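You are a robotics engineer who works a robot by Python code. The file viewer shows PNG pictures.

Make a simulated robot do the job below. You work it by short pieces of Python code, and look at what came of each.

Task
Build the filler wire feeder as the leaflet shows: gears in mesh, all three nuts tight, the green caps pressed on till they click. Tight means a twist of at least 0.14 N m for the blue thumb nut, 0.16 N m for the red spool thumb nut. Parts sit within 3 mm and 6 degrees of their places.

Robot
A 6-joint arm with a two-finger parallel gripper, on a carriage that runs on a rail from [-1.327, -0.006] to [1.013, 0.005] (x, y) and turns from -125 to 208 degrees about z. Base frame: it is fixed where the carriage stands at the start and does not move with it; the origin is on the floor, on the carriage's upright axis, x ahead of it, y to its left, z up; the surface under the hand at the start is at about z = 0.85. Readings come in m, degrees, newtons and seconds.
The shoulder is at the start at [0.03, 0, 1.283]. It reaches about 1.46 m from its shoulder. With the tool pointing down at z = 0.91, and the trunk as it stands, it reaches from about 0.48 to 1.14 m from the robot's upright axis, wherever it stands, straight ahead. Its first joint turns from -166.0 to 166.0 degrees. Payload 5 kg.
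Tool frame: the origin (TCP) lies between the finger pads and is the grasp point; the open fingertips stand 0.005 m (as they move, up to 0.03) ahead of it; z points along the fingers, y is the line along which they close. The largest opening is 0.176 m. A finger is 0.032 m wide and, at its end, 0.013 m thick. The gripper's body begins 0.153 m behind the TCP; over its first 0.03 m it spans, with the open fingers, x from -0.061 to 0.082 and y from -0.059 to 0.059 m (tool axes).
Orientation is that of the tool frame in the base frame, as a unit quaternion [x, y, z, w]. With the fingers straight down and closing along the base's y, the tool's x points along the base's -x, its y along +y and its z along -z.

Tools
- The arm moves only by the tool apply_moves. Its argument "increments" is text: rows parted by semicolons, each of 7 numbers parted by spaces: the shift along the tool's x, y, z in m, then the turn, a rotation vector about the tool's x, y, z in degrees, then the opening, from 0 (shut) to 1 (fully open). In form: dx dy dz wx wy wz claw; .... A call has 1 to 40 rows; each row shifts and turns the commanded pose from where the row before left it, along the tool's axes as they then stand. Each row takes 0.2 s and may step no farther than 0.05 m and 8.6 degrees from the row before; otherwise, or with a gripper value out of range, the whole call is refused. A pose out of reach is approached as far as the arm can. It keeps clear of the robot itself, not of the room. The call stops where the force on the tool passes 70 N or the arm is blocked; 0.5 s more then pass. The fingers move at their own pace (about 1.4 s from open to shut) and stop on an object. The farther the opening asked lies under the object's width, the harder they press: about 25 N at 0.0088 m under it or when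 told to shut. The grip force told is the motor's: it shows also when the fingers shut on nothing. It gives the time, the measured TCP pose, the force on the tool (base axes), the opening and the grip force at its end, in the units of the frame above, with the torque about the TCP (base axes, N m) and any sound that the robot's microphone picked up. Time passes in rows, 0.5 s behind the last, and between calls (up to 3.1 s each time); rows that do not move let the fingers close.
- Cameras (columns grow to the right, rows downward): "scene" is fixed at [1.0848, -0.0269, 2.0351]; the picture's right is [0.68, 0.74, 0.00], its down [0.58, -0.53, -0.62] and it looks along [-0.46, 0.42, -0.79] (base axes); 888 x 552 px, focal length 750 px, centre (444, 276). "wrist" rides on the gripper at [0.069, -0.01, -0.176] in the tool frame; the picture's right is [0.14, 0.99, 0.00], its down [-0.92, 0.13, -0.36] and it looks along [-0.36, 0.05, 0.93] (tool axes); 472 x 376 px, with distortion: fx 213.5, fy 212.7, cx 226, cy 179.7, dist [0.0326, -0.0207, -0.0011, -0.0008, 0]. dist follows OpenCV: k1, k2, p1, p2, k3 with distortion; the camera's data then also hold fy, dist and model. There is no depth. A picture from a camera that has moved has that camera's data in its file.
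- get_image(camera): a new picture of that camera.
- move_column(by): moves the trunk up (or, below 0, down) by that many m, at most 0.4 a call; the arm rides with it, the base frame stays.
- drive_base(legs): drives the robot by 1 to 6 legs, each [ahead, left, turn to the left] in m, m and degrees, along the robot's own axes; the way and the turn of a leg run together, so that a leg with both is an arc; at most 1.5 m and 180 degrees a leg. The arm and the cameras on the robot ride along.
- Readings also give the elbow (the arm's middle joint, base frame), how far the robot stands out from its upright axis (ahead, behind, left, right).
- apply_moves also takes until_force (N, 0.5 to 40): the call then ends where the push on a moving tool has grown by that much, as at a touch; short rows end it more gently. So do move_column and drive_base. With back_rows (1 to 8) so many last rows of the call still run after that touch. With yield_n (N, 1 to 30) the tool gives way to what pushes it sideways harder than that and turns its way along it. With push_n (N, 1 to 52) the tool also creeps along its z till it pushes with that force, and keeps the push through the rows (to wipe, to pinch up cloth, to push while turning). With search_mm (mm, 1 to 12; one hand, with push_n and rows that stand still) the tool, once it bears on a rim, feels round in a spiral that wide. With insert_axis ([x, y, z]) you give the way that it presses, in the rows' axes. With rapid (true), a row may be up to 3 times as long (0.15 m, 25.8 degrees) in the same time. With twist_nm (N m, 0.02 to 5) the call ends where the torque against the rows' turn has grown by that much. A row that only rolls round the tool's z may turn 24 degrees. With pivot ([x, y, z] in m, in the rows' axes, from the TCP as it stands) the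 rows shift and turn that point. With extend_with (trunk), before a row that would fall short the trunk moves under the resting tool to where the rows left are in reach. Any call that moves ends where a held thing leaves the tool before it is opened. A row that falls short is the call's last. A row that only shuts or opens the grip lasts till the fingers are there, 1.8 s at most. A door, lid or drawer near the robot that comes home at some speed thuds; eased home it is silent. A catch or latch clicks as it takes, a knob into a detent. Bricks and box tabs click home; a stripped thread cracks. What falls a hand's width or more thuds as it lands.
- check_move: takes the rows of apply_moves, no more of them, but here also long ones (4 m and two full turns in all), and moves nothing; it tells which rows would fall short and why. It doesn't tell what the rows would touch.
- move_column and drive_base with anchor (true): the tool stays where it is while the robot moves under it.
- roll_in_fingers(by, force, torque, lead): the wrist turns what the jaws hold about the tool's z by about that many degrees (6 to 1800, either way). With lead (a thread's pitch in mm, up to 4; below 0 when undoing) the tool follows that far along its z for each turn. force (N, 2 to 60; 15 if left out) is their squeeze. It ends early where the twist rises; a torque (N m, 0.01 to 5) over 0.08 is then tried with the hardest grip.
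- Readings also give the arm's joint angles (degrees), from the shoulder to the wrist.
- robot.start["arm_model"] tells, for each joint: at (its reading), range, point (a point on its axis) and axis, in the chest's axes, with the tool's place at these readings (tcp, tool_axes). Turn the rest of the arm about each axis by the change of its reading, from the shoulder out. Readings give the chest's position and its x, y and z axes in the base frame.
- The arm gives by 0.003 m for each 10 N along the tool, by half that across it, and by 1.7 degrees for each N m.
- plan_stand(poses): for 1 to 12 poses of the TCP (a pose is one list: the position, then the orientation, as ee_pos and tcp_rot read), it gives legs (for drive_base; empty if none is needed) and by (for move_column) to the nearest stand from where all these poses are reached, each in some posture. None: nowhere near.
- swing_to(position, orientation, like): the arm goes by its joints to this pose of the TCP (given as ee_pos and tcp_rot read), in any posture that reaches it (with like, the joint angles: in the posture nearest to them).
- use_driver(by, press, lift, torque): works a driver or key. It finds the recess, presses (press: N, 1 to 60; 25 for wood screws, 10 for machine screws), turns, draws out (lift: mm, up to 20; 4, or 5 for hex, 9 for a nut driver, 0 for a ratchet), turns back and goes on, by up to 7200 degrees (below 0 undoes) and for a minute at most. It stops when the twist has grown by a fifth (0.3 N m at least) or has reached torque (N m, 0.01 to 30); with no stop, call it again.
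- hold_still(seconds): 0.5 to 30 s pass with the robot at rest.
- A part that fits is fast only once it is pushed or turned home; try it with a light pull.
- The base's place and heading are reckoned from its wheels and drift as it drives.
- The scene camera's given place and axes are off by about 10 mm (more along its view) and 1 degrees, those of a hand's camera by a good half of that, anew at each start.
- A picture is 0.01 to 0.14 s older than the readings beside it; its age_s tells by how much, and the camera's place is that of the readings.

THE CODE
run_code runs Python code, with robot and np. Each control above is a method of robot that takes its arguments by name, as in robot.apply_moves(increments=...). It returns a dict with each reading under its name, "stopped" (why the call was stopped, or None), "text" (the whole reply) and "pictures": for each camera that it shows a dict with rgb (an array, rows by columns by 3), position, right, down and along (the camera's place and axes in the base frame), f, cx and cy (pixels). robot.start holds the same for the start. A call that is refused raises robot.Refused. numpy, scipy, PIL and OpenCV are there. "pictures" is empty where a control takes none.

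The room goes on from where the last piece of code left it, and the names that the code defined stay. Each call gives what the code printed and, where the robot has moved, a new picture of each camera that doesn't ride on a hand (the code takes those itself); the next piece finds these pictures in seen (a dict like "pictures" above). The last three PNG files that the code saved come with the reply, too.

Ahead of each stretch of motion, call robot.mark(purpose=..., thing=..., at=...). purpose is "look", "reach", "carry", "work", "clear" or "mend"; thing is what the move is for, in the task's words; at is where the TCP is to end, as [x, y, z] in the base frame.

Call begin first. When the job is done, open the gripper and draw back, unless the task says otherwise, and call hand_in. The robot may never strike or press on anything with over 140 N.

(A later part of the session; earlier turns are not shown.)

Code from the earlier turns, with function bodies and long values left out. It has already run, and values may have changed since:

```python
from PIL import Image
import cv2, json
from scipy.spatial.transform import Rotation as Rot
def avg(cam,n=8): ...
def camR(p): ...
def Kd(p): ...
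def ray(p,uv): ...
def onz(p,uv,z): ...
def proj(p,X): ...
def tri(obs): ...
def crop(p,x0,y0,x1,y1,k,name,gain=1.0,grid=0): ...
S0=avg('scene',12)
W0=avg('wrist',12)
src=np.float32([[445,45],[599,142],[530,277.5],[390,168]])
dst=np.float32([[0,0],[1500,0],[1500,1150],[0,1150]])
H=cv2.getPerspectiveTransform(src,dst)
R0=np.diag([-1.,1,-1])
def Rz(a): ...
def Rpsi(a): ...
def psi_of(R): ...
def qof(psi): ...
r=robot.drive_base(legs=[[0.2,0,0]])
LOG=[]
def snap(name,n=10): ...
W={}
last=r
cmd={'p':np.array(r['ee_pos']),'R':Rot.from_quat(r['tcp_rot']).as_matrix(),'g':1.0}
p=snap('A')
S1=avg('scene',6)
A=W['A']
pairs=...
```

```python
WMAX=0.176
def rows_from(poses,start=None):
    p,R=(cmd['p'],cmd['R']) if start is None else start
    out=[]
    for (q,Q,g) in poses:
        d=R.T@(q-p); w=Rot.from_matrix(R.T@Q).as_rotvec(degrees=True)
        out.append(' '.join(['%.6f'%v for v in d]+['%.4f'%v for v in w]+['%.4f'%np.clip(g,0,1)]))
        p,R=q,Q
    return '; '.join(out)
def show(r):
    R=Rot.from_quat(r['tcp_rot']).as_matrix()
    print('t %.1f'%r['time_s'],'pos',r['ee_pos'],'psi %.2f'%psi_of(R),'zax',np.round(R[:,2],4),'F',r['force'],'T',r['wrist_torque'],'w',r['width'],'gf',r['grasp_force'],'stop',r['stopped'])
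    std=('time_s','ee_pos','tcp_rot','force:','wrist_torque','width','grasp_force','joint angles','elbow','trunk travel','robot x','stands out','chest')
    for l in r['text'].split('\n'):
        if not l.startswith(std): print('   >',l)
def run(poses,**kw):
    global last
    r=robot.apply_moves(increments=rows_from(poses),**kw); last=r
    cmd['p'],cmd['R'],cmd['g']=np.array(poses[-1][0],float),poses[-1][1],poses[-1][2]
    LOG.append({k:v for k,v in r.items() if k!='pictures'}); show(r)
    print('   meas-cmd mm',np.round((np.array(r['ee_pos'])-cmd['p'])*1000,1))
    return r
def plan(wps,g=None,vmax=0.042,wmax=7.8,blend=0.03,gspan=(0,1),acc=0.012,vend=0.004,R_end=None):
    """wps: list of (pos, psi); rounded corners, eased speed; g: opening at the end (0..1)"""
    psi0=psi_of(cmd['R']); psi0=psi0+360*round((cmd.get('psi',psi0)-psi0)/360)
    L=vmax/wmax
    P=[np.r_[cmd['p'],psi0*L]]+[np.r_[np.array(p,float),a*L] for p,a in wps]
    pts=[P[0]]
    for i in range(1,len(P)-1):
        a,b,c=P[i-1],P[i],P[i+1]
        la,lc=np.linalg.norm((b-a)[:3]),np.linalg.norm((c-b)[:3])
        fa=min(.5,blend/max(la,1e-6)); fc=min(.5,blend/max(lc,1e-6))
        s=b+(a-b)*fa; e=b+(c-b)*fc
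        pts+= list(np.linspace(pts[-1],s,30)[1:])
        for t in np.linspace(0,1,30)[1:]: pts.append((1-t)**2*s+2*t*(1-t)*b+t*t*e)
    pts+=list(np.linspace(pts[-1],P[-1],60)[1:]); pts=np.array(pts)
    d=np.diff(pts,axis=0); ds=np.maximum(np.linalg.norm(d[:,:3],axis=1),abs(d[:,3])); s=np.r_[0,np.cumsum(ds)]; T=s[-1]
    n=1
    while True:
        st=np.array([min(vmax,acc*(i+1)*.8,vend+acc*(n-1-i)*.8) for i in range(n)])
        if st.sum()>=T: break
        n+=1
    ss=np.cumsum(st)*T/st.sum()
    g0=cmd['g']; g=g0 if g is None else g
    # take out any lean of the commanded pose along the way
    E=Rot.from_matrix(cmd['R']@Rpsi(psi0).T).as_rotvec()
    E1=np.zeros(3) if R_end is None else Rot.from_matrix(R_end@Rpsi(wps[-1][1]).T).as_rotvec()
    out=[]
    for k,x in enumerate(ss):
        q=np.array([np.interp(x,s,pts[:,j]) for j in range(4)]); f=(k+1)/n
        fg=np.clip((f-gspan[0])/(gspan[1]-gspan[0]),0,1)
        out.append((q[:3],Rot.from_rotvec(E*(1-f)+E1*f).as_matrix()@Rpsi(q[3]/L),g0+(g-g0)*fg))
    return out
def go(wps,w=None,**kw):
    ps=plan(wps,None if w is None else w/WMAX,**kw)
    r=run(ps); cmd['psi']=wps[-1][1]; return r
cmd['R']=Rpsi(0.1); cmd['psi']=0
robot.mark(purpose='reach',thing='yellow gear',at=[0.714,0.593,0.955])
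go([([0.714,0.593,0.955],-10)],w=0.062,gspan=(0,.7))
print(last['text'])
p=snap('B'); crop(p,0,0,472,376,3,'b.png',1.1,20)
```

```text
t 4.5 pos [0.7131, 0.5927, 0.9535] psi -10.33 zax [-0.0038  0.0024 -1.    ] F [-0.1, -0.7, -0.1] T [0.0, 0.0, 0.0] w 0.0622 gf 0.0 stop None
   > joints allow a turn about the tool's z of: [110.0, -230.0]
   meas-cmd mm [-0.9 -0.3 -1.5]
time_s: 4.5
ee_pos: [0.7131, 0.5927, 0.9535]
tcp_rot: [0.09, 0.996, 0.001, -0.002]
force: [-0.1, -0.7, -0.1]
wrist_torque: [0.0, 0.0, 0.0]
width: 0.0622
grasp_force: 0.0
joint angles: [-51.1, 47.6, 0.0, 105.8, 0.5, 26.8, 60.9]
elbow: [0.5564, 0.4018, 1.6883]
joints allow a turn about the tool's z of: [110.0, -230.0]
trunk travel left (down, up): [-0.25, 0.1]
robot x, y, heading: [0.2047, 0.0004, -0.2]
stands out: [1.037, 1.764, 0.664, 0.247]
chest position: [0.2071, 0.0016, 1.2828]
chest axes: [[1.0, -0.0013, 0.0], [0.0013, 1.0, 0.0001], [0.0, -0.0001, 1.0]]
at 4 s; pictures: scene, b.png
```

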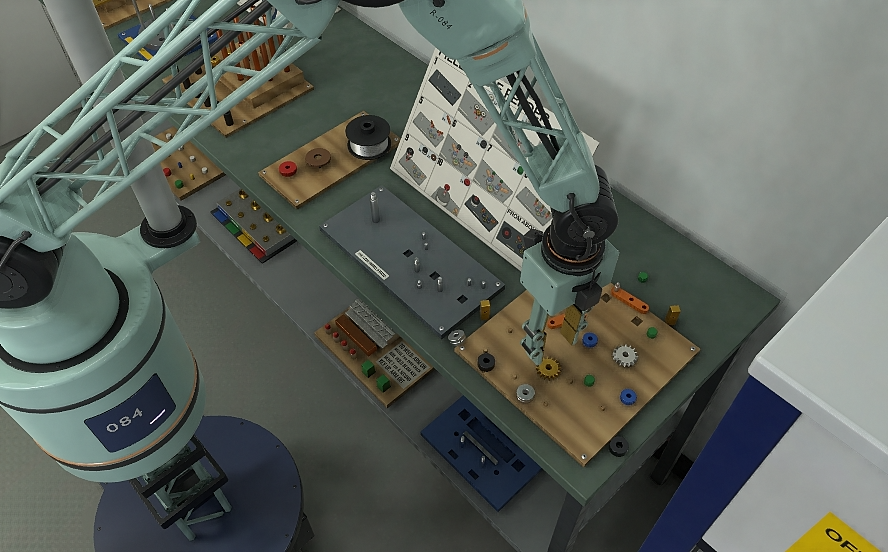

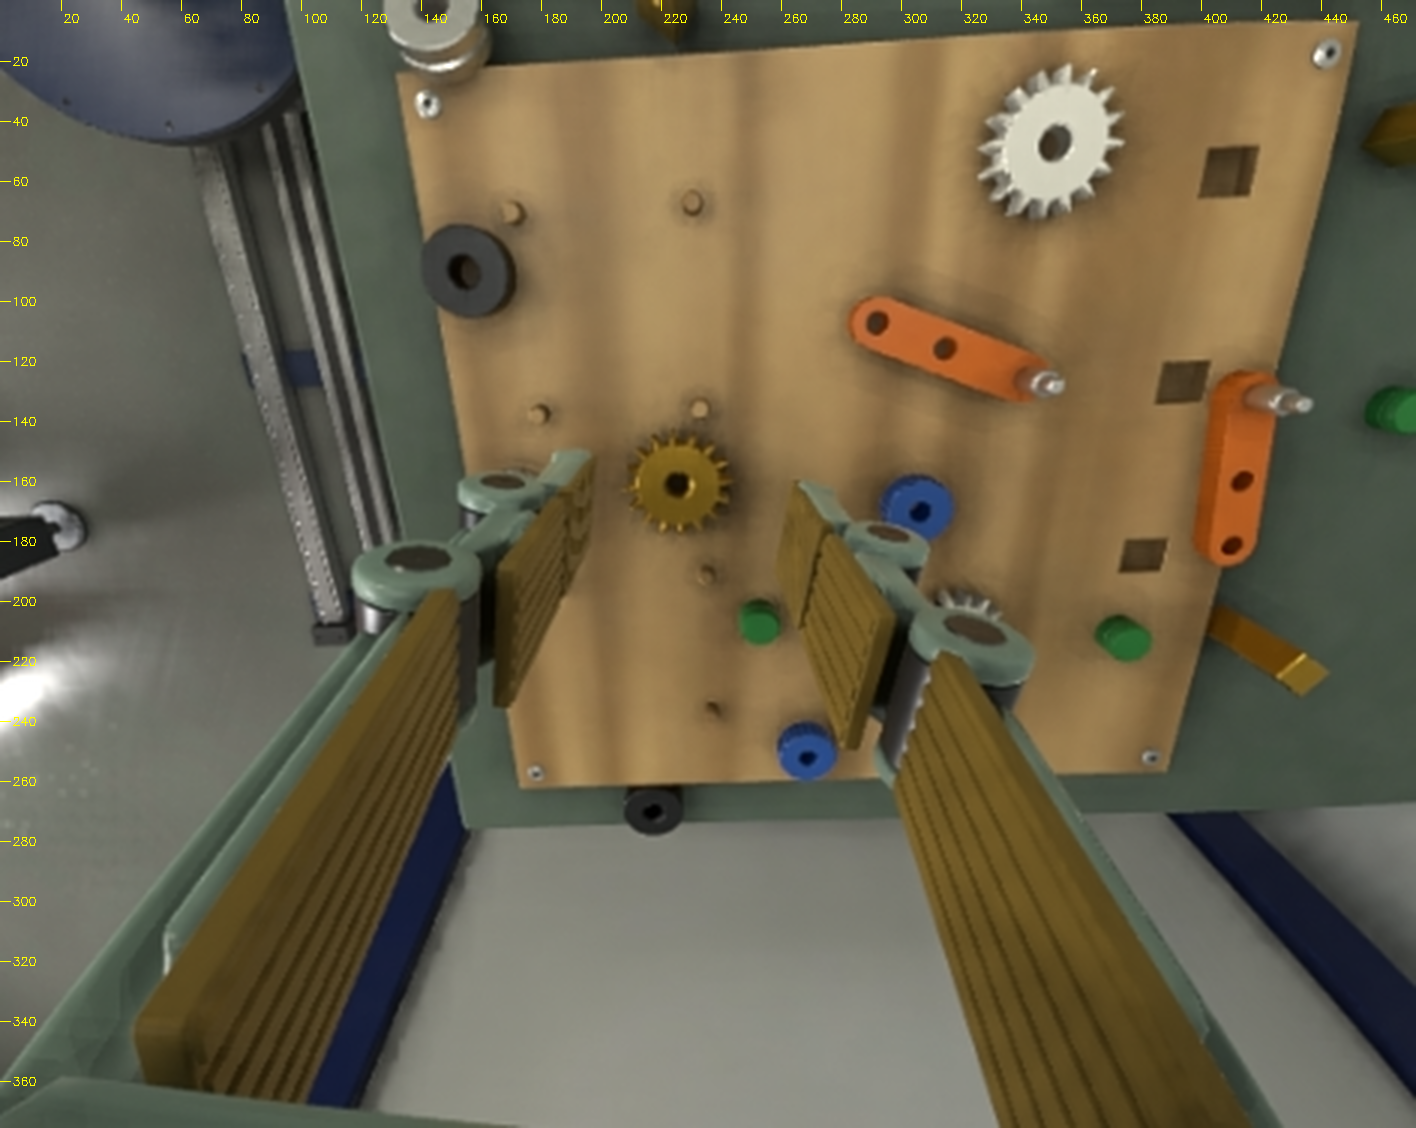

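```python
B=W['B']
for p in (A,B):
    Rc=camR(p); print(p['Rt'].T@(p['position']-p['tcp']), Rot.from_matrix(p['Rt'].T@Rc).as_rotvec(degrees=True))
print(robot.get_image(camera='wrist').keys())
crop(B,130,120,320,280,7,'a.png',1.2,10)
crop(B,280,0,472,280,5,'b.png',1.2,10)
crop(A,100,130,400,300,5,'c.png',1.2,10)
```

```text
[ 0.0689 -0.0093 -0.1758] [-17.5598 -15.2317  81.1727]
[ 0.0676 -0.0075 -0.1764] [-17.4162 -15.2248  80.9946]
dict_keys(['stopped', 'text', 'taken', 'pictures'])
at 4 s; pictures: a.png, b.png, c.png
```

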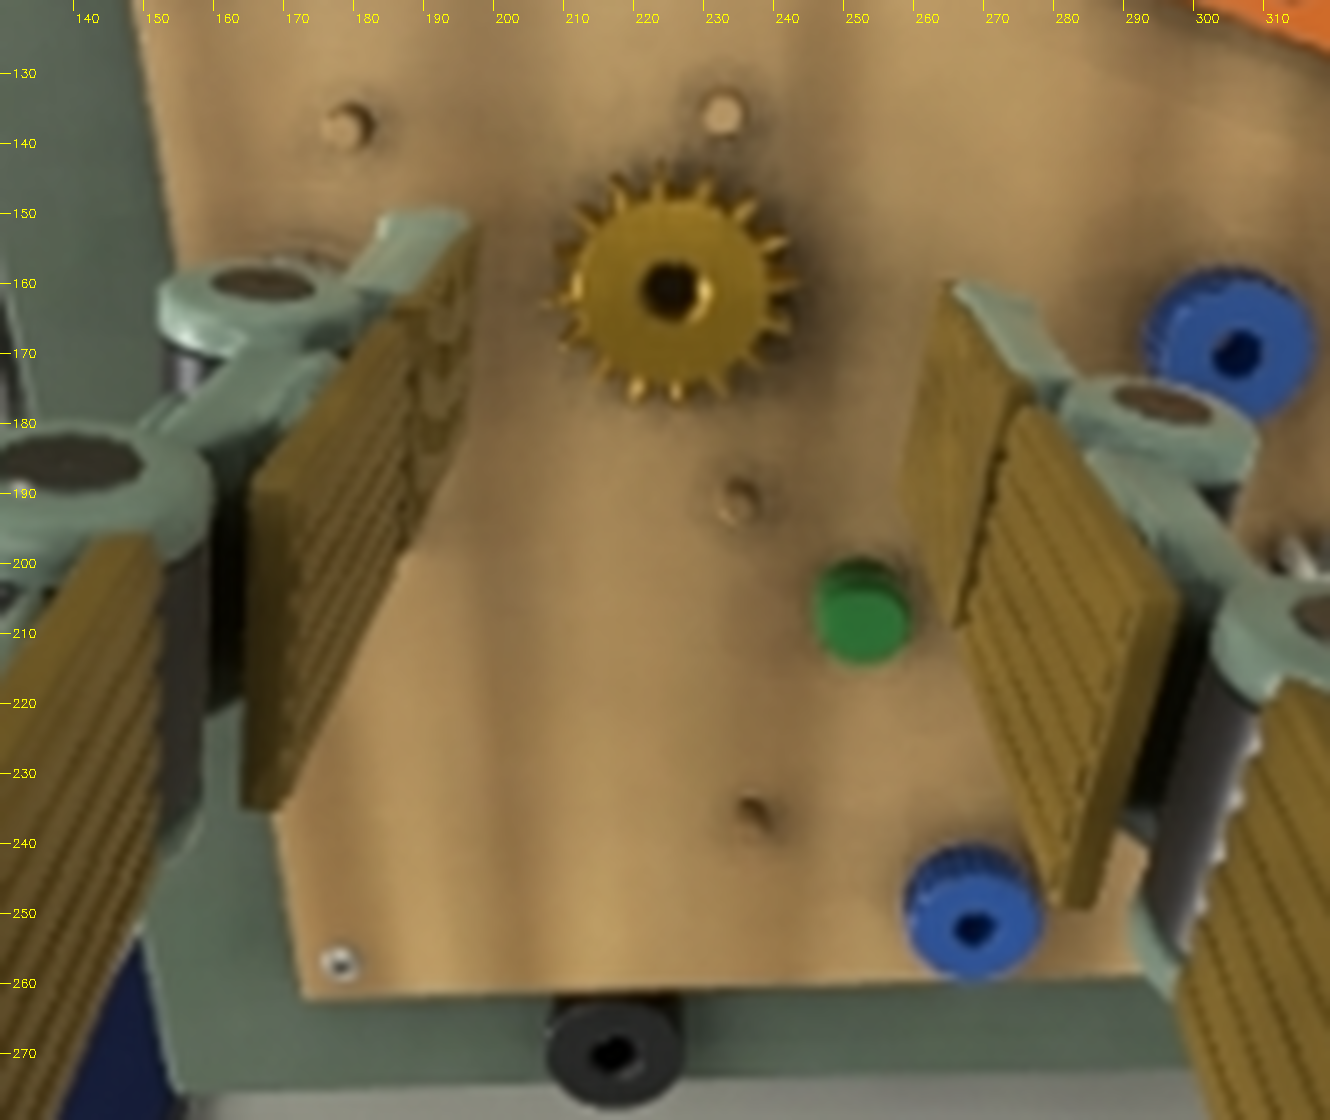

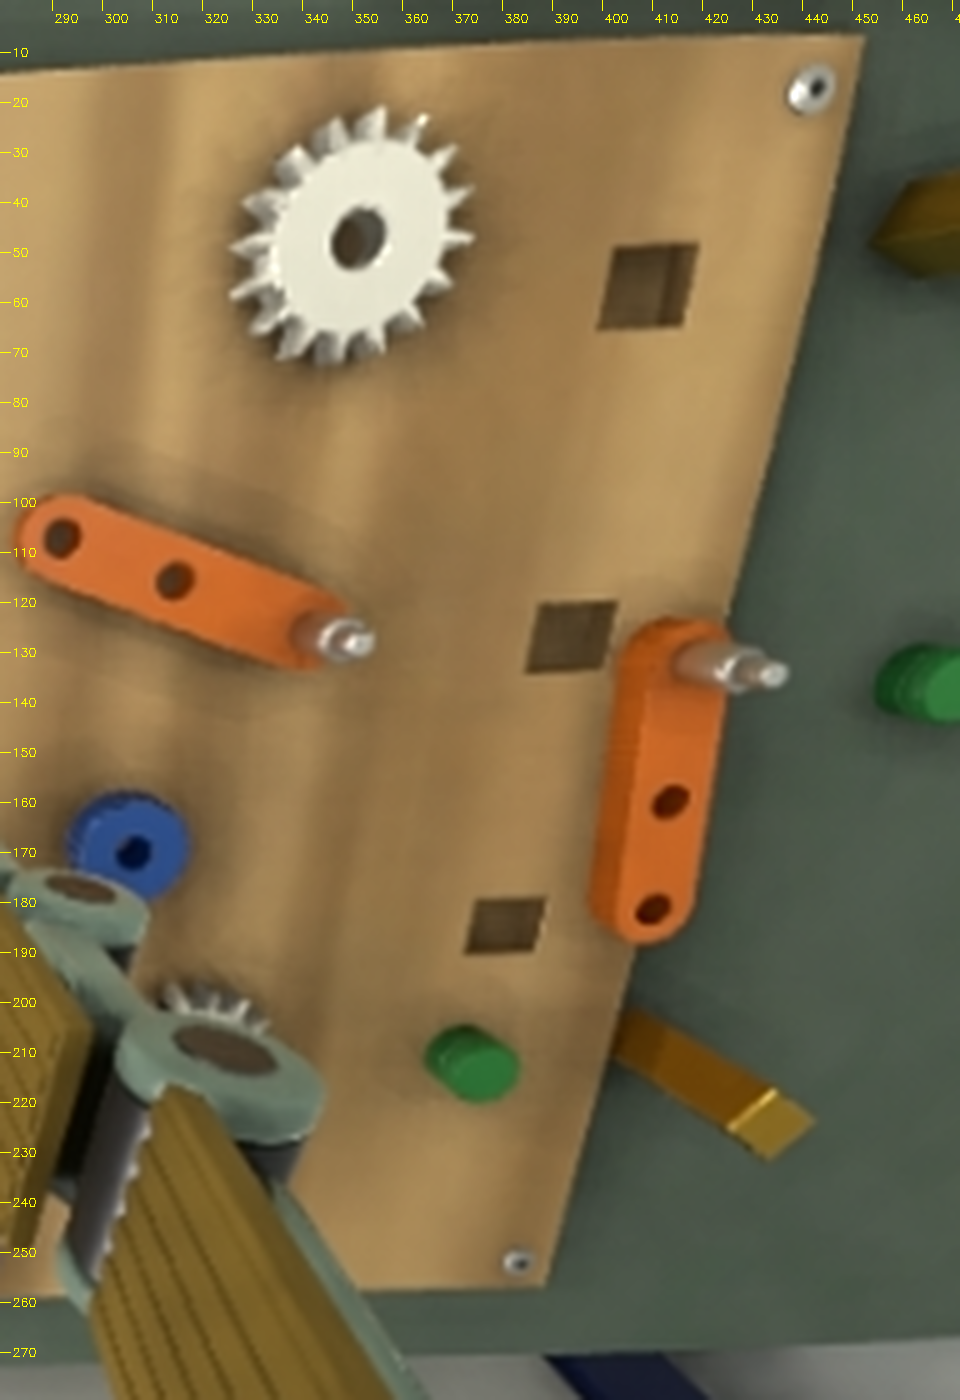

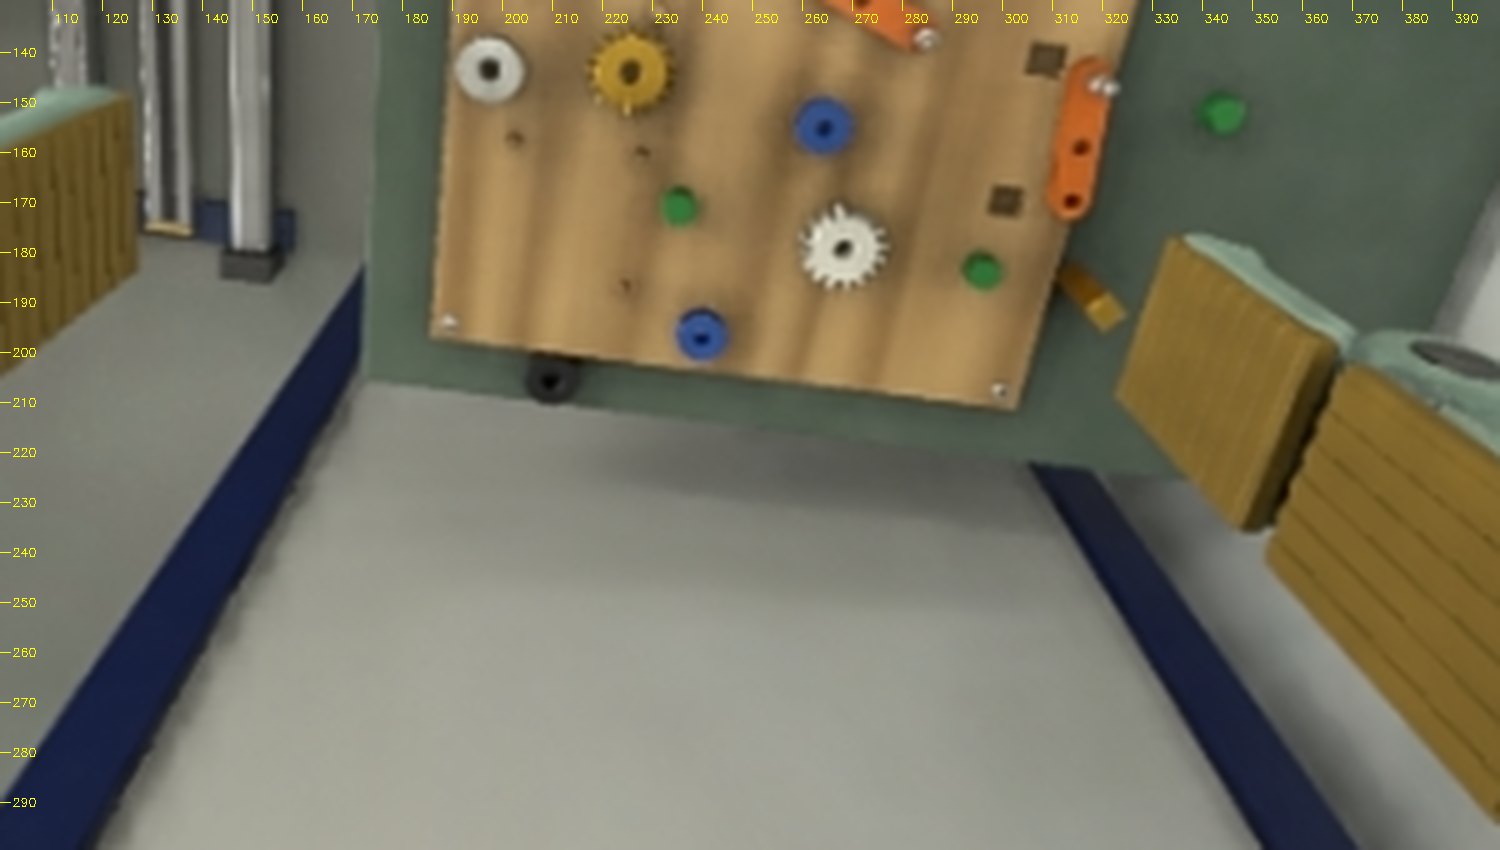

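```python
from scipy.optimize import least_squares
from scipy import ndimage as ndi
from scipy.sparse import lil_matrix
def gray(p,ch=None):
    a=p['rgb']
    return a.mean(2) if ch is None else a@np.array(ch,float)
def blob(p,uv,r,dark=True,ch=None,thr=.5):
    g=gray(p,ch); c=np.array(uv,float); k=6
    for it in range(4):
        t=np.arange(-r*1.45*k,r*1.45*k+1)/k; X,Y=np.meshgrid(t,t); rr=np.hypot(X,Y)
        v=ndi.map_coordinates(g,[c[1]+Y,c[0]+X],order=1,mode='nearest')
        if not dark: v=-v
        lo=np.percentile(v[rr<r*.9],60 if r>3 else 20); hi=np.percentile(v[(rr>r*1.15)&(rr<r*1.45)],30)
        wgt=np.clip(((lo+(hi-lo)*thr)-v)/(max(hi-lo,1)*.3)+.5,0,1)*(rr<r*1.4)
        c=c+np.array([(wgt*X).sum(),(wgt*Y).sum()])/wgt.sum()
    return c
M0_t=np.array([0.0686,-0.0095,-0.176]); M0_R=Rot.from_rotvec([-17.5,-15.23,81.12],degrees=True).as_matrix()
W0.update(name='0',tcp=np.array(robot.start['ee_pos']),Rt=Rot.from_quat(robot.start['tcp_rot']).as_matrix(),width=.1759); W0['cmd_p']=W0['tcp']; W0['cmd_R']=W0['Rt']; W['0']=W0
def prior(p):
    Rc=camR(p)@M0_R.T; tc=p['position']-Rc@M0_t
    R=Rot.from_matrix([Rc,p['Rt'],p['cmd_R']]).mean().as_matrix()
    return (tc+p['tcp']+p['cmd_p'])/3,R
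OBS={}
def ob(v,name,uv,s=.3): OBS[(v,name)]=(np.array(uv,float),s)
for n,(a,b) in pairs.items():
    ob('A',n,a,.5); ob('0',n,b,.5)
for v,d in {'B':{'gearW1':((351,47),5.5),'gearY':((225.3,161),4.3),'blue1':((306,170),3.3),'blue2':((268.5,252),2.6),'L1a':((291.8,107.2),3.8),'L1b':((314.5,115.7),3.7),'L2a':((410,181.3),3.2),'L2b':((413.3,159.7),3.4),'blk1':((154.3,89.5),5.7),'blk2':((217,270),3)},
 'A':{'gearW1':((290.3,101.2),2.5),'gearY':((225,143.3),2.3),'gearW2':((267.5,178.7),2),'blue1':((263.7,154.5),1.8),'blue2':((239.3,196.3),1.6),'L1a':((261.5,122.8),1.8),'L1b':((271.3,129),1.8),'L2a':((313.5,169.3),1.7),'L2b':((315.3,158.6),1.7),'blk1':((198.3,102.7),2.7),'blk2':((209,205.3),1.8),'roll2':((197,143),2.4),'roll1':((201.7,64),2.7)},
 '0':{'gearW1':((271,185.2),2.2),'gearY':((215.5,216.5),2),'gearW2':((253.2,244.2),1.8),'L1a':((246.3,201),1.5),'L1b':((255,206),1.5),'L2a':((293,237),1.5),'L2b':((294.3,229),1.5),'roll2':((191,216.5),2),'roll1':((194.3,157),2.4)}}.items():
    for n,(uv,r) in d.items():
        c=blob(W[v],uv,r); ob(v,n,c); 
        if np.linalg.norm(c-uv)>.7: print(v,n,c-uv)
for v,d in {'B':{'sqT1':((409,56.7),9),'sqT2':((393.7,127),8),'sqT3':((380.5,184.7),7)},'A':{'sqT1':((317,109.5),4.5),'sqT2':((308.3,141),4),'sqT3':((300.3,169.3),3.5),'sq':((236,40.2),5)},'0':{'sqT1':((294.2,190.7),3.5),'sqT2':((287.8,214.3),3),'sqT3':((282,236),2.7),'sq':((223.3,139.2),3.7)}}.items():
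    for n,(uv,r) in d.items():
        c=blob(W[v],uv,r); ob(v,n,c)
        if np.linalg.norm(c-uv)>.7: print(v,n,c-uv)
for n,uv in {'screwT2':(383.2,252),'screwT3':(142,34),'screwT4':(442,17.3),'screwT1':(178,257.3),'trA':(132,24),'trB':(172.6,262.4),'trC':(388.6,256.8),'trD':(452.5,6.5)}.items(): ob('B',n,uv,.5)
for n,uv in {'screwT4':(331.7,95),'screwT1':(189,193.8),'trA':(193,71.3),'trB':(185.3,197),'trC':(302.7,211.3),'trD':(338,91),'plD':(194.7,52.3),'plC':(274,63.3)}.items(): ob('A',n,uv,.5)
for n,uv in {'trB':(180.7,256.7),'trC':(285,268.5),'plD':(188.3,147.8),'plC':(256,156.3)}.items(): ob('0',n,uv,.5)
SAMEZ=[['trA','trB','trC','trD','sqT1','sqT2','sqT3'],['screwT1','screwT2','screwT3','screwT4'],['plD','plC','sq'],['screwP1','screwP2'],['gearW1','gearW2','gearY'],['L1a','L1b','L2a','L2b'],['blue1','blue2']]
FING=[(.1759,[(+1,+1,(333,177)),(-1,+1,(322.5,209)),(+1,-1,(126,149)),(-1,-1,(126.5,183.5))]),(.0622,[(+1,+1,(264.5,160)),(-1,+1,(258,189)),(+1,-1,(197.5,152.5)),(-1,-1,(196,183))])]
KW,DW=Kd(A)
def pcam(Xc):
    x=Xc[...,0]/Xc[...,2]; y=Xc[...,1]/Xc[...,2]; r2=x*x+y*y; k=1+DW[0]*r2+DW[1]*r2*r2
    xd=x*k+2*DW[2]*x*y+DW[3]*(r2+2*x*x); yd=y*k+DW[2]*(r2+2*y*y)+2*DW[3]*x*y
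    return np.stack([KW[0,0]*xd+KW[0,2],KW[1,1]*yd+KW[1,2]],-1)
LM={}; CAL={'t':M0_t.copy(),'R':M0_R.copy()}; EXTRA=[]
def BA(verbose=True,fs=1.0):
    from collections import Counter
    cnt=Counter(n for v,n in OBS); names=[n for n in cnt if cnt[n]>=2]
    ob_=[(v,n)+OBS[(v,n)] for v,n in OBS if n in names]
    views=sorted({v for v,*_ in ob_}); pri={v:prior(W[v]) for v in views}
    X0=np.array([LM[n] if n in LM else tri([(W[v],o) for v,m,o,s in ob_ if m==n])[0] for n in names])
    vi=np.array([views.index(o[0]) for o in ob_]); ni=np.array([names.index(o[1]) for o in ob_]); uv=np.array([o[2] for o in ob_]); sg=np.array([o[3] for o in ob_])
    Pp=np.array([pri[v][0] for v in views]); PR=np.array([pri[v][1] for v in views]); nv=len(views); nf=len(FING)
    sv=np.array([[.003]*2+[.0007]+[.0025]*3 if v=='0' else W[v].get('sig',[.0006]*3+[.0022]*3) for v in views])
    def unpack(x):
        return M0_t+x[:3],Rot.from_rotvec(x[3:6]).as_matrix()@M0_R,x[6:6+6*nv].reshape(nv,6),x[6+6*nv:6+6*nv+nf+1],X0+x[7+6*nv+nf:].reshape(-1,3)
    def res(x,full=False):
        t,R,dv,fz,X=unpack(x)
        Rt=Rot.from_rotvec(dv[:,3:]).as_matrix()@PR; pt=Pp+dv[:,:3]
        Rc=Rt@R; pc=pt+Rt@t
        e=pcam(np.einsum('ni,nij->nj',X[ni]-pc[vi],Rc[vi]))-uv
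        out=[(e/sg[:,None]).ravel(),x[:3]/.004,x[3:6]/.01,(dv/sv).ravel()]
        for gq in SAMEZ:
            ii=[names.index(n) for n in gq if n in names]
            if len(ii)>1: out.append((X[ii,2]-X[ii,2].mean())/.0002)
        ef=[]
        for j,(w,l) in enumerate(FING):
            for sx,sy,o in l: ef.append(pcam((np.array([sx*(.015+fz[-1]),sy*w/2,.02+fz[j]])-t)@R)-o)
        out+=[np.ravel(ef)/fs,[(.02+fz[0]-.005)/.002,fz[-1]/.002]]
        for fn in EXTRA: out.append(np.atleast_1d(fn(dict(zip(names,X)),t,R)))
        if full: return e,np.array(ef),Rt,pt,Rc,pc
        return np.concatenate(out)
    s=least_squares(res,np.zeros(7+6*nv+nf+3*len(names)),x_scale=.001,loss='soft_l1',f_scale=2.)
    t,R,dv,fz,X=unpack(s.x); e,ef,Rt,pt,Rc,pc=res(s.x,True)
    CAL.update(t=t,R=R); LM.update(dict(zip(names,X)))
    for i,v in enumerate(views): setpose(W[v],pt[i],Rt[i])
    cov=np.linalg.inv(s.jac.T@s.jac); sd=np.sqrt(np.diag(cov))
    print('mount',t*1000,'+-',sd[:3]*1000,'rot',np.degrees(s.x[3:6]),'+-',np.degrees(sd[3:6]),'rms',np.sqrt((e**2).mean()))
    print('tips z',.02+fz[:-1],'halfwidth',.015+fz[-1],'finger res',np.round(ef.ravel(),1))
    for i,v in enumerate(views): print(v,np.round(dv[i,:3]*1000,2),np.round(np.degrees(dv[i,3:]),2))
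    for o,x in zip(ob_,e):
        if np.linalg.norm(x)>2.5*o[3]: print('  big',o[0],o[1],np.round(x,2))
    if verbose:
        for n in names: print(n,LM[n],end='; ')
def setpose(p,pt,Rt):
    Rc=Rt@CAL['R']; p['T']=(pt,Rt)
    p['c']={'position':pt+Rt@CAL['t'],'right':Rc[:,0],'down':Rc[:,1],'along':Rc[:,2],'f':p['f'],'fy':p['fy'],'cx':p['cx'],'cy':p['cy'],'dist':p['dist'],'rgb':p['rgb']}
BA()
```

```text
B blk1 [-0.3549  0.6854]
A gearW1 [0.5128 0.5827]
A gearY [0.614  0.7499]
A gearW2 [0.6065 0.5381]
A blue1 [0.719  0.7803]
A blue2 [0.5526 1.1082]
A blk1 [-0.0418  0.7985]
A sqT2 [0.495  0.5912]
A sq [0.7435 0.4041]
0 sq [0.5724 0.5614]
mount [  66.7108   -8.6529 -169.7204] +- [0.7094 0.852  2.1555] rot [0.9677 0.0954 0.1496] +- [0.194  0.169  0.2415] rms 0.21129717971358106
tips z [0.0037 0.0266] halfwidth 0.015511063274807307 finger res [ 0.3 -0.1  0.  -0.4 -0.2 -0.   0.6 -0.1 -0.9  0.8 -0.5  1.3  0.9 -0.6 -0.3 -0.8]
0 [-0.26  1.03  0.1 ] [ 0.01 -0.11  0.05]
A [-0.03  0.17 -0.07] [ 0.09 -0.01 -0.08]
B [ 0.04 -0.22  0.  ] [-0.13  0.14  0.05]
gearW1 [0.6047 0.7209 0.8697]; gearW2 [0.7958 0.7097 0.8697]; gearY [0.7193 0.588  0.8697]; blue1 [0.7335 0.6868 0.8733]; blue2 [0.8557 0.6446 0.8733]; screwT2 [0.8672 0.8119 0.863 ]; screwT3 [0.5816 0.5075 0.863 ]; screwP1 [0.5257 0.5063 0.864 ]; screwP2 [0.5246 0.6565 0.864 ]; sq [0.5041 0.5826 0.8642]; L1a [0.6595 0.6657 0.8693]; L1b [0.67   0.6917 0.8693]; L2a [0.7546 0.8177 0.8693]; L2b [0.7267 0.8145 0.8693]; blk1 [0.636  0.5156 0.8762]; blk2 [0.8988 0.5673 0.8606]; roll2 [0.727  0.5211 0.8737]; roll1 [0.5575 0.516  0.868 ]; sqT1 [0.6145 0.7879 0.86  ]; sqT2 [0.688 0.789 0.86 ]; sqT3 [0.7618 0.789  0.86  ]; screwT4 [0.5798 0.8113 0.863 ]; screwT1 [0.8698 0.5095 0.863 ]; trA [0.5721 0.4979 0.86  ]; trB [0.8818 0.4993 0.86  ];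 trC [0.8793 0.8252 0.86  ]; trD [0.5694 0.8229 0.86  ]; plD [0.5366 0.4978 0.8642]; plC [0.5343 0.6679 0.8642];
at 4 s; pictures: none, as the robot has not moved
```

```python
def line(dp,n,g=None,dpsi=0):
    g=cmd['g'] if g is None else g
    return [(cmd['p']+np.array(dp,float)*(i+1)/n,Rz(dpsi*(i+1)/n)@cmd['R'],g) for i in range(n)]
robot.mark(purpose='reach',thing='yellow gear',at=[0.7193,0.588,0.889])
go([([0.7193,0.588,0.925],-10),([0.7193,0.588,0.8935],-10)],w=0.054,gspan=(0,.5),vmax=.02,wmax=4)
r=run(line([0,0,-0.012],12),until_force=2.5)
print(r['text'])
p=snap('C'); crop(p,130,100,330,280,6,'b.png',1.2,10)
print(p['position']-camR(p)@M0_R.T@M0_t)
```

```text
t 6.0 pos [0.7187, 0.5863, 0.892] psi -10.33 zax [-0.0024 -0.0038 -1.    ] F [0.3, 0.0, 0.2] T [0.01, 0.06, 0.02] w 0.0544 gf 0.0 stop None
   > joints allow a turn about the tool's z of: [110.0, -230.0]
   meas-cmd mm [-0.6 -1.7 -1.5]
t 7.3 pos [0.7188, 0.5858, 0.8907] psi -10.33 zax [-0.0022 -0.0018 -1.    ] F [-0.1, -0.3, 0.3] T [0.03, 0.02, 0.0] w 0.0544 gf 0.0 stop stopped in row 4: the force on the tool changed by as much as was asked; the commanded pose now lies on the row's line, as far along as the tool got
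   > joints allow a turn about the tool's z of: [110.0, -230.0]
   > stopped in row 4: the force on the tool changed by as much as was asked; the commanded pose now lies on the row's line, as far along as the tool got
   meas-cmd mm [-0.5 -2.2  9.2]
time_s: 7.3
ee_pos: [0.7188, 0.5858, 0.8907]
tcp_rot: [0.09, 0.996, -0.001, -0.001]
force: [-0.1, -0.3, 0.3]
wrist_torque: [0.03, 0.02, 0.0]
width: 0.0544
grasp_force: 0.0
joint angles: [-50.7, 52.3, 0.0, 105.8, -0.2, 22.0, 61.1]
elbow: [0.5809, 0.4203, 1.6433]
joints allow a turn about the tool's z of: [110.0, -230.0]
trunk travel left (down, up): [-0.25, 0.1]
robot x, y, heading: [0.2047, 0.0004, -0.2]
stands out: [1.037, 1.764, 0.658, 0.247]
chest position: [0.2071, 0.0017, 1.2828]
chest axes: [[1.0, -0.0013, 0.0], [0.0013, 1.0, 0.0], [0.0, 0.0, 1.0]]
stopped in row 4: the force on the tool changed by as much as was asked; the commanded pose now lies on the row's line, as far along as the tool got
[0.7191 0.5874 0.8914]
at 7 s; pictures: scene, b.png
```

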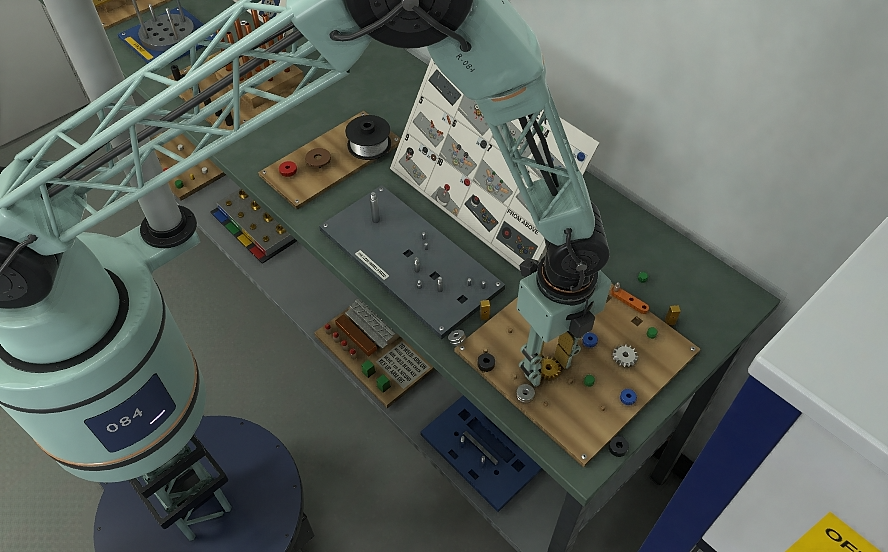

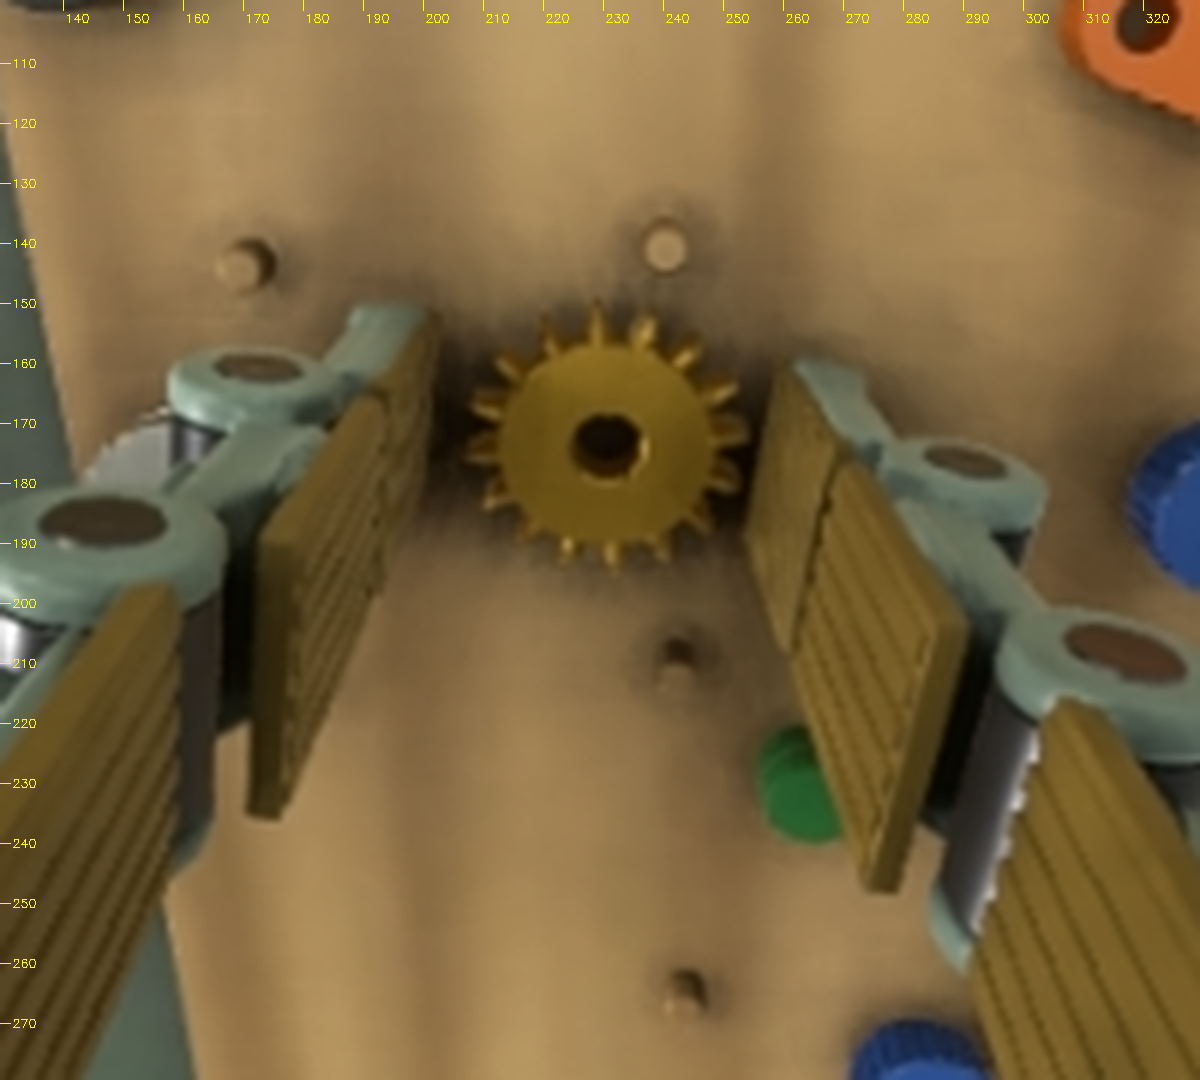

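```python
C=W['C']; cmd['p']=np.array([0.7193,0.588,0.8912]); C['cmd_p']=cmd['p'].copy()
def grip(w,dp=(0,0,0),n=1,hold=1):
    ps=line(dp,n) if np.any(dp) else []
    q=cmd['p']+np.array(dp,float)
    ps+=[(q,cmd['R'],w/WMAX)]*hold
    return run(ps)
robot.mark(purpose='reach',thing='yellow gear',at=[0.7196,0.5895,0.8932])
grip(0.033,dp=(0.0003,0.0015,0.002),hold=2)
p=snap('D'); crop(p,170,130,290,220,8,'a.png',1.3,10)
```

```text
t 8.3 pos [0.7196, 0.5902, 0.8942] psi -10.33 zax [-0.0022 -0.0018 -1.    ] F [0.4, -0.1, 0.1] T [-0.02, 0.02, -0.02] w 0.0442 gf 24.4 stop None
   > mean force: [0.21, 0.04, 0.07]
   > joints allow a turn about the tool's z of: [110.0, -230.0]
   meas-cmd mm [0.  0.7 1. ]
at 8 s; pictures: scene, a.png
```

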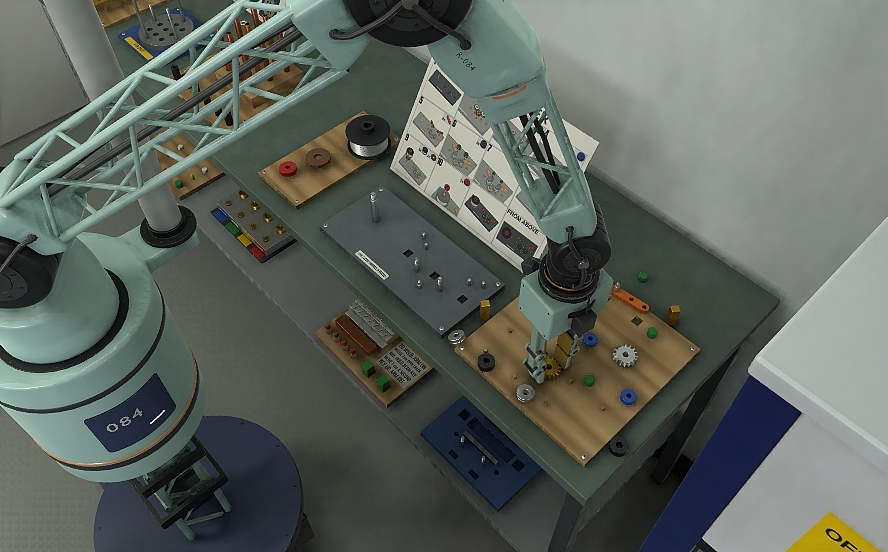

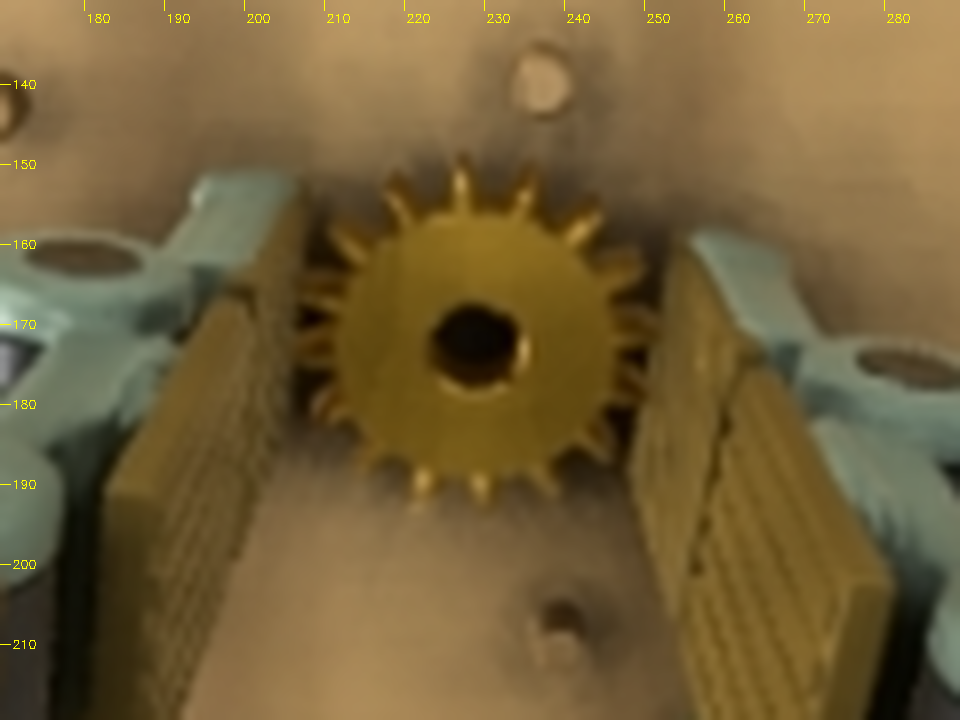

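```python
print(onz(W['0']['c'],[(210.5,103.5),(222,89),(218.7,120.5)],0.89))
robot.mark(purpose='carry',thing='yellow gear',at=[0.425,0.54,0.897])
go([([0.7196,0.5895,0.965],-10),([0.50,0.552,0.965],75)],blend=.045)
p=snap('E',16); crop(p,0,0,472,376,3,'b.png',1.1,20)
```

```text
[[0.4251 0.5431 0.89  ]
 [0.3929 0.5642 0.89  ]
 [0.4581 0.5653 0.89  ]]
t 11.8 pos [0.4984, 0.5531, 0.964] psi 74.56 zax [ 0.0012 -0.0016 -1.    ] F [-0.2, 1.1, -1.7] T [-0.01, -0.03, 0.01] w 0.0442 gf 24.4 stop None
   > joints allow a turn about the tool's z of: [180.0, -160.0]
   meas-cmd mm [-1.6  1.1 -1. ]
at 12 s; pictures: scene, b.png
```

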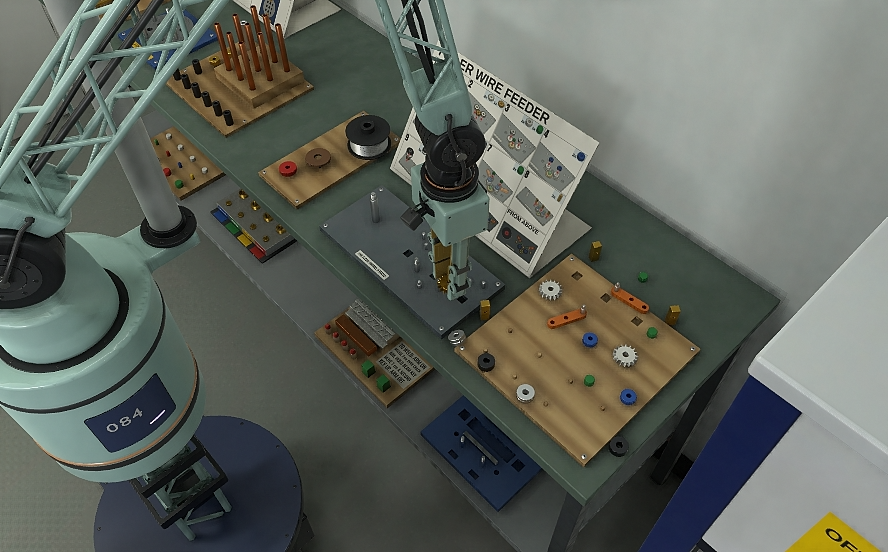

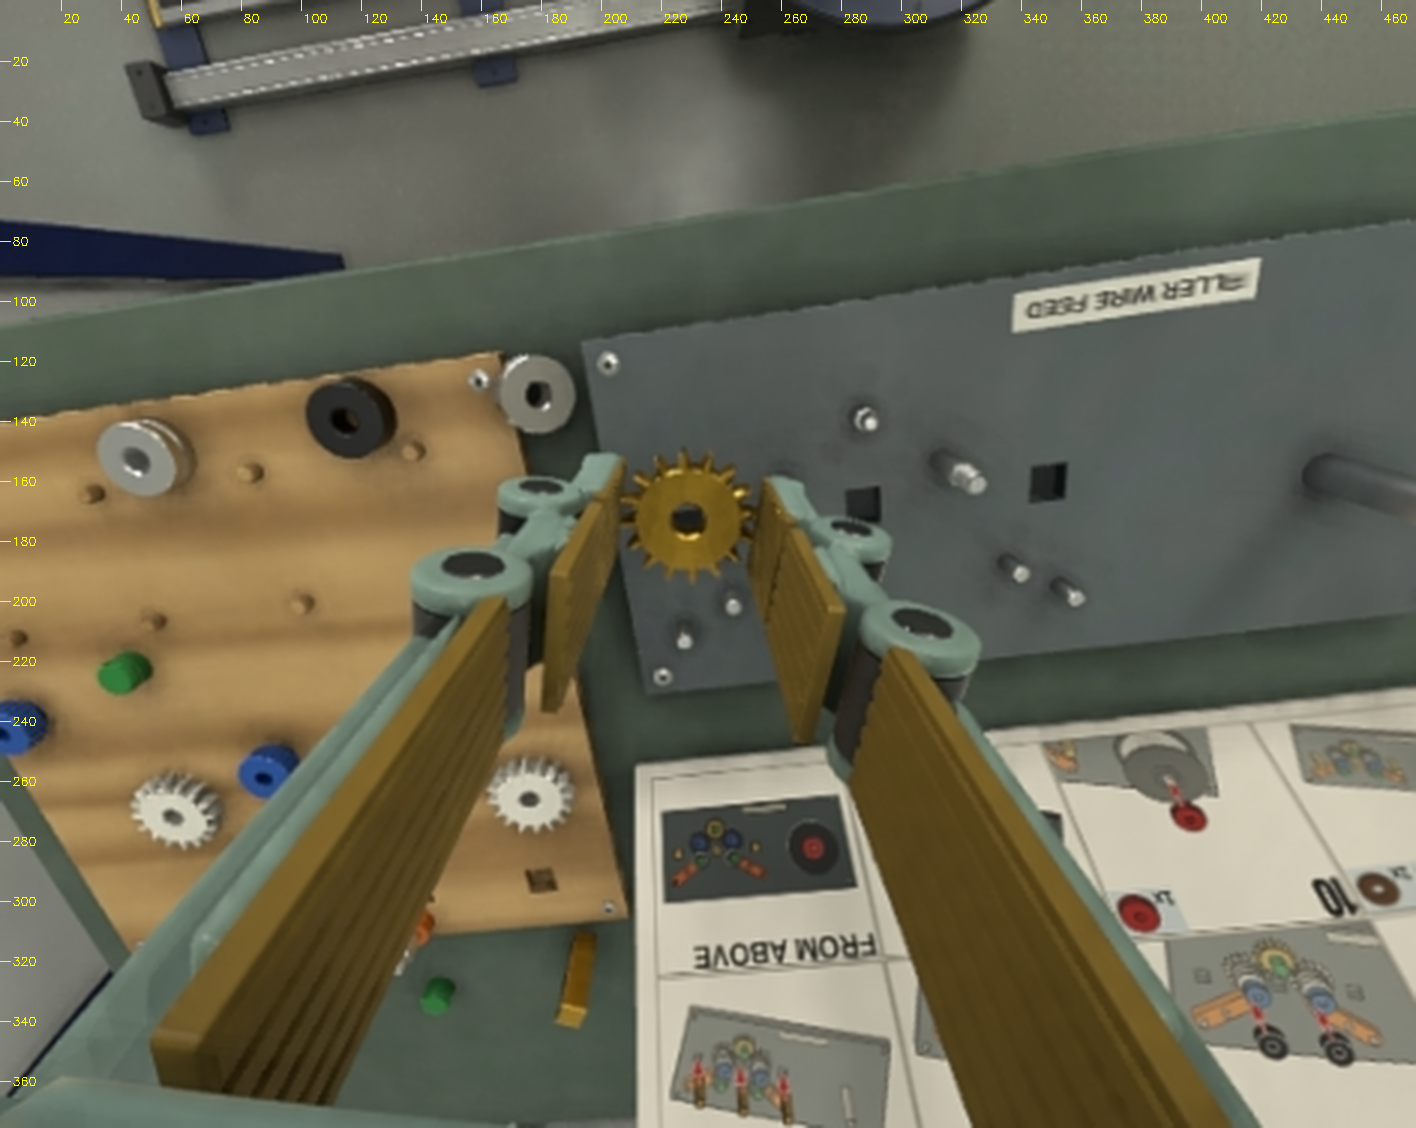

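```python
def samp(c,X,order=3):
    uv=proj(c,X.reshape(-1,3)).reshape(-1,2)
    if 'spl' not in c: c['spl']=[ndi.spline_filter(c['rgb'][...,k].astype(float),3) for k in range(3)]
    v=np.stack([ndi.map_coordinates(c['spl'][k],[uv[:,1],uv[:,0]],order=3,prefilter=False,mode='nearest') for k in range(3)],-1)
    return v.reshape(X.shape[:-1]+(3,))
def edges(c,P,N,rng,ch=None):
    """strongest edge along normals N from points P; ch: signed colour weights (edge where it rises outward)"""
    t=np.linspace(-rng,rng,41); X=P[:,None,:]+N[:,None,:]*t[None,:,None]
    v=samp(c,X); d=np.gradient(v,axis=1)
    g=np.linalg.norm(d,axis=2) if ch is None else d@np.array(ch,float)
    i=np.argmax(g[:,1:-1],1)+1; a=np.arange(len(P))
    y0,y1,y2=g[a,i-1],g[a,i],g[a,i+1]; den=y0-2*y1+y2
    off=np.where(den<-1e-9,.5*(y0-y2)/np.minimum(den,-1e-9),0).clip(-1,1)
    ok=(i>1)&(i<39)&(y1>0)
    return t[i]+off*(t[1]-t[0]),np.where(ok,y1,0)
def circ(c,X,r,rng=None,ch=None,arcs=None,fixr=False,n=72,it=3):
    X=np.array(X,float); rng=rng or min(.0025,r*.6)
    a=np.arange(n)*360/n
    if arcs: a=np.concatenate([np.arange(a0,a1,360/n) for a0,a1 in arcs])
    N=np.c_[np.cos(np.radians(a)),np.sin(np.radians(a)),0*a]
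    for k in range(it):
        d,g=edges(c,X+N*r,N,rng if k==0 else max(rng*.7,.0012),ch); w=np.minimum(g/max(np.median(g),1e-6),1)
        Am=N[:,:2] if fixr else np.c_[N[:,:2],np.ones(len(N))]
        s=least_squares(lambda x:(Am@x-d*1000)*w,np.zeros(Am.shape[1]),loss='cauchy',f_scale=.25)
        X[:2]+=s.x[:2]/1000
        if not fixr: r+=s.x[2]/1000
    return X,r,float(np.median(abs(s.fun)))
def rect(c,X,hx,hy,ang=0,rng=.003,ch=None,it=3,fit_ang=False,sides=(0,1,2,3)):
    X=np.array(X,float); h=np.array([hx,hy],float)
    for k in range(it):
        U=Rz(ang); rows=[];D=[];G=[]
        for sd in sides:
            ax=sd%2; sg=1 if sd<2 else -1; n=U[:,ax]*sg; tv=U[:,1-ax]
            s=np.linspace(-.7,.7,14)*h[1-ax]; P=X+n*h[ax]+s[:,None]*tv
            d,g=edges(c,P,np.tile(n,(14,1)),rng if k==0 else max(rng*.6,.0015),ch); D+=list(d); G+=list(g)
            for q in P: rows.append([n[0],n[1],ax==0,ax==1,np.cross([0,0,1],q-X)@n*17.45*fit_ang])
        Am=np.array(rows,float); D=np.array(D); G=np.array(G); w=np.minimum(G/max(np.median(G),1e-6),1)
        s=least_squares(lambda x:np.r_[(Am@x-D*1000)*w,x*1e-3],np.zeros(5),loss='cauchy',f_scale=.25)
        X[:2]+=s.x[:2]/1000; h+=s.x[2:4]/1000; ang+=s.x[4]
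    return X,h,ang,float(np.median(abs(s.fun)))
def ortho(c,X,hx,hy,ppm,name=None,gain=1.2,marks=()):
    xs=np.arange(-hx,hx,1/ppm); ys=np.arange(hy,-hy,-1/ppm); gx,gy=np.meshgrid(xs,ys)
    a=np.clip(samp(c,np.stack([gx+X[0],gy+X[1],gx*0+X[2]],-1))*gain,0,255).astype(np.uint8).copy()
    for m,r in marks:
        cv2.circle(a,(int(((m[0]-X[0]+hx)*ppm)*16),int(((X[1]+hy-m[1])*ppm)*16)),int(r*ppm*16),(255,0,255),1,cv2.LINE_AA,4)
    if name: Image.fromarray(a).save(name)
    return a
for v in 'CDE': setpose(W[v],*prior(W[v]))
E=W['E']
print(onz(E['c'],[(336.6,98),(419.6,85.2),(418.2,98.5),(337,110.2),(348.7,160),(287,167),(201.8,120.3),(220.3,225),(193.2,113),(215,230.8)],0.863))
ortho(E['c'],[0.42,0.58,0.863],.19,.11,3600,'a.png')
crop(E,260,120,380,215,11,'b.png',1.4,10)
crop(E,210,255,300,305,14,'c.png',1.4,10)
```

```text
[[0.3668 0.5027 0.863 ]
 [0.2749 0.5014 0.863 ]
 [0.2739 0.5158 0.863 ]
 [0.3656 0.5166 0.863 ]
 [0.3474 0.5808 0.863 ]
 [0.426  0.5803 0.863 ]
 [0.5275 0.5068 0.863 ]
 [0.5261 0.6587 0.863 ]
 [0.5364 0.497  0.863 ]
 [0.5354 0.6678 0.863 ]]
at 12 s; pictures: a.png, b.png, c.png
```

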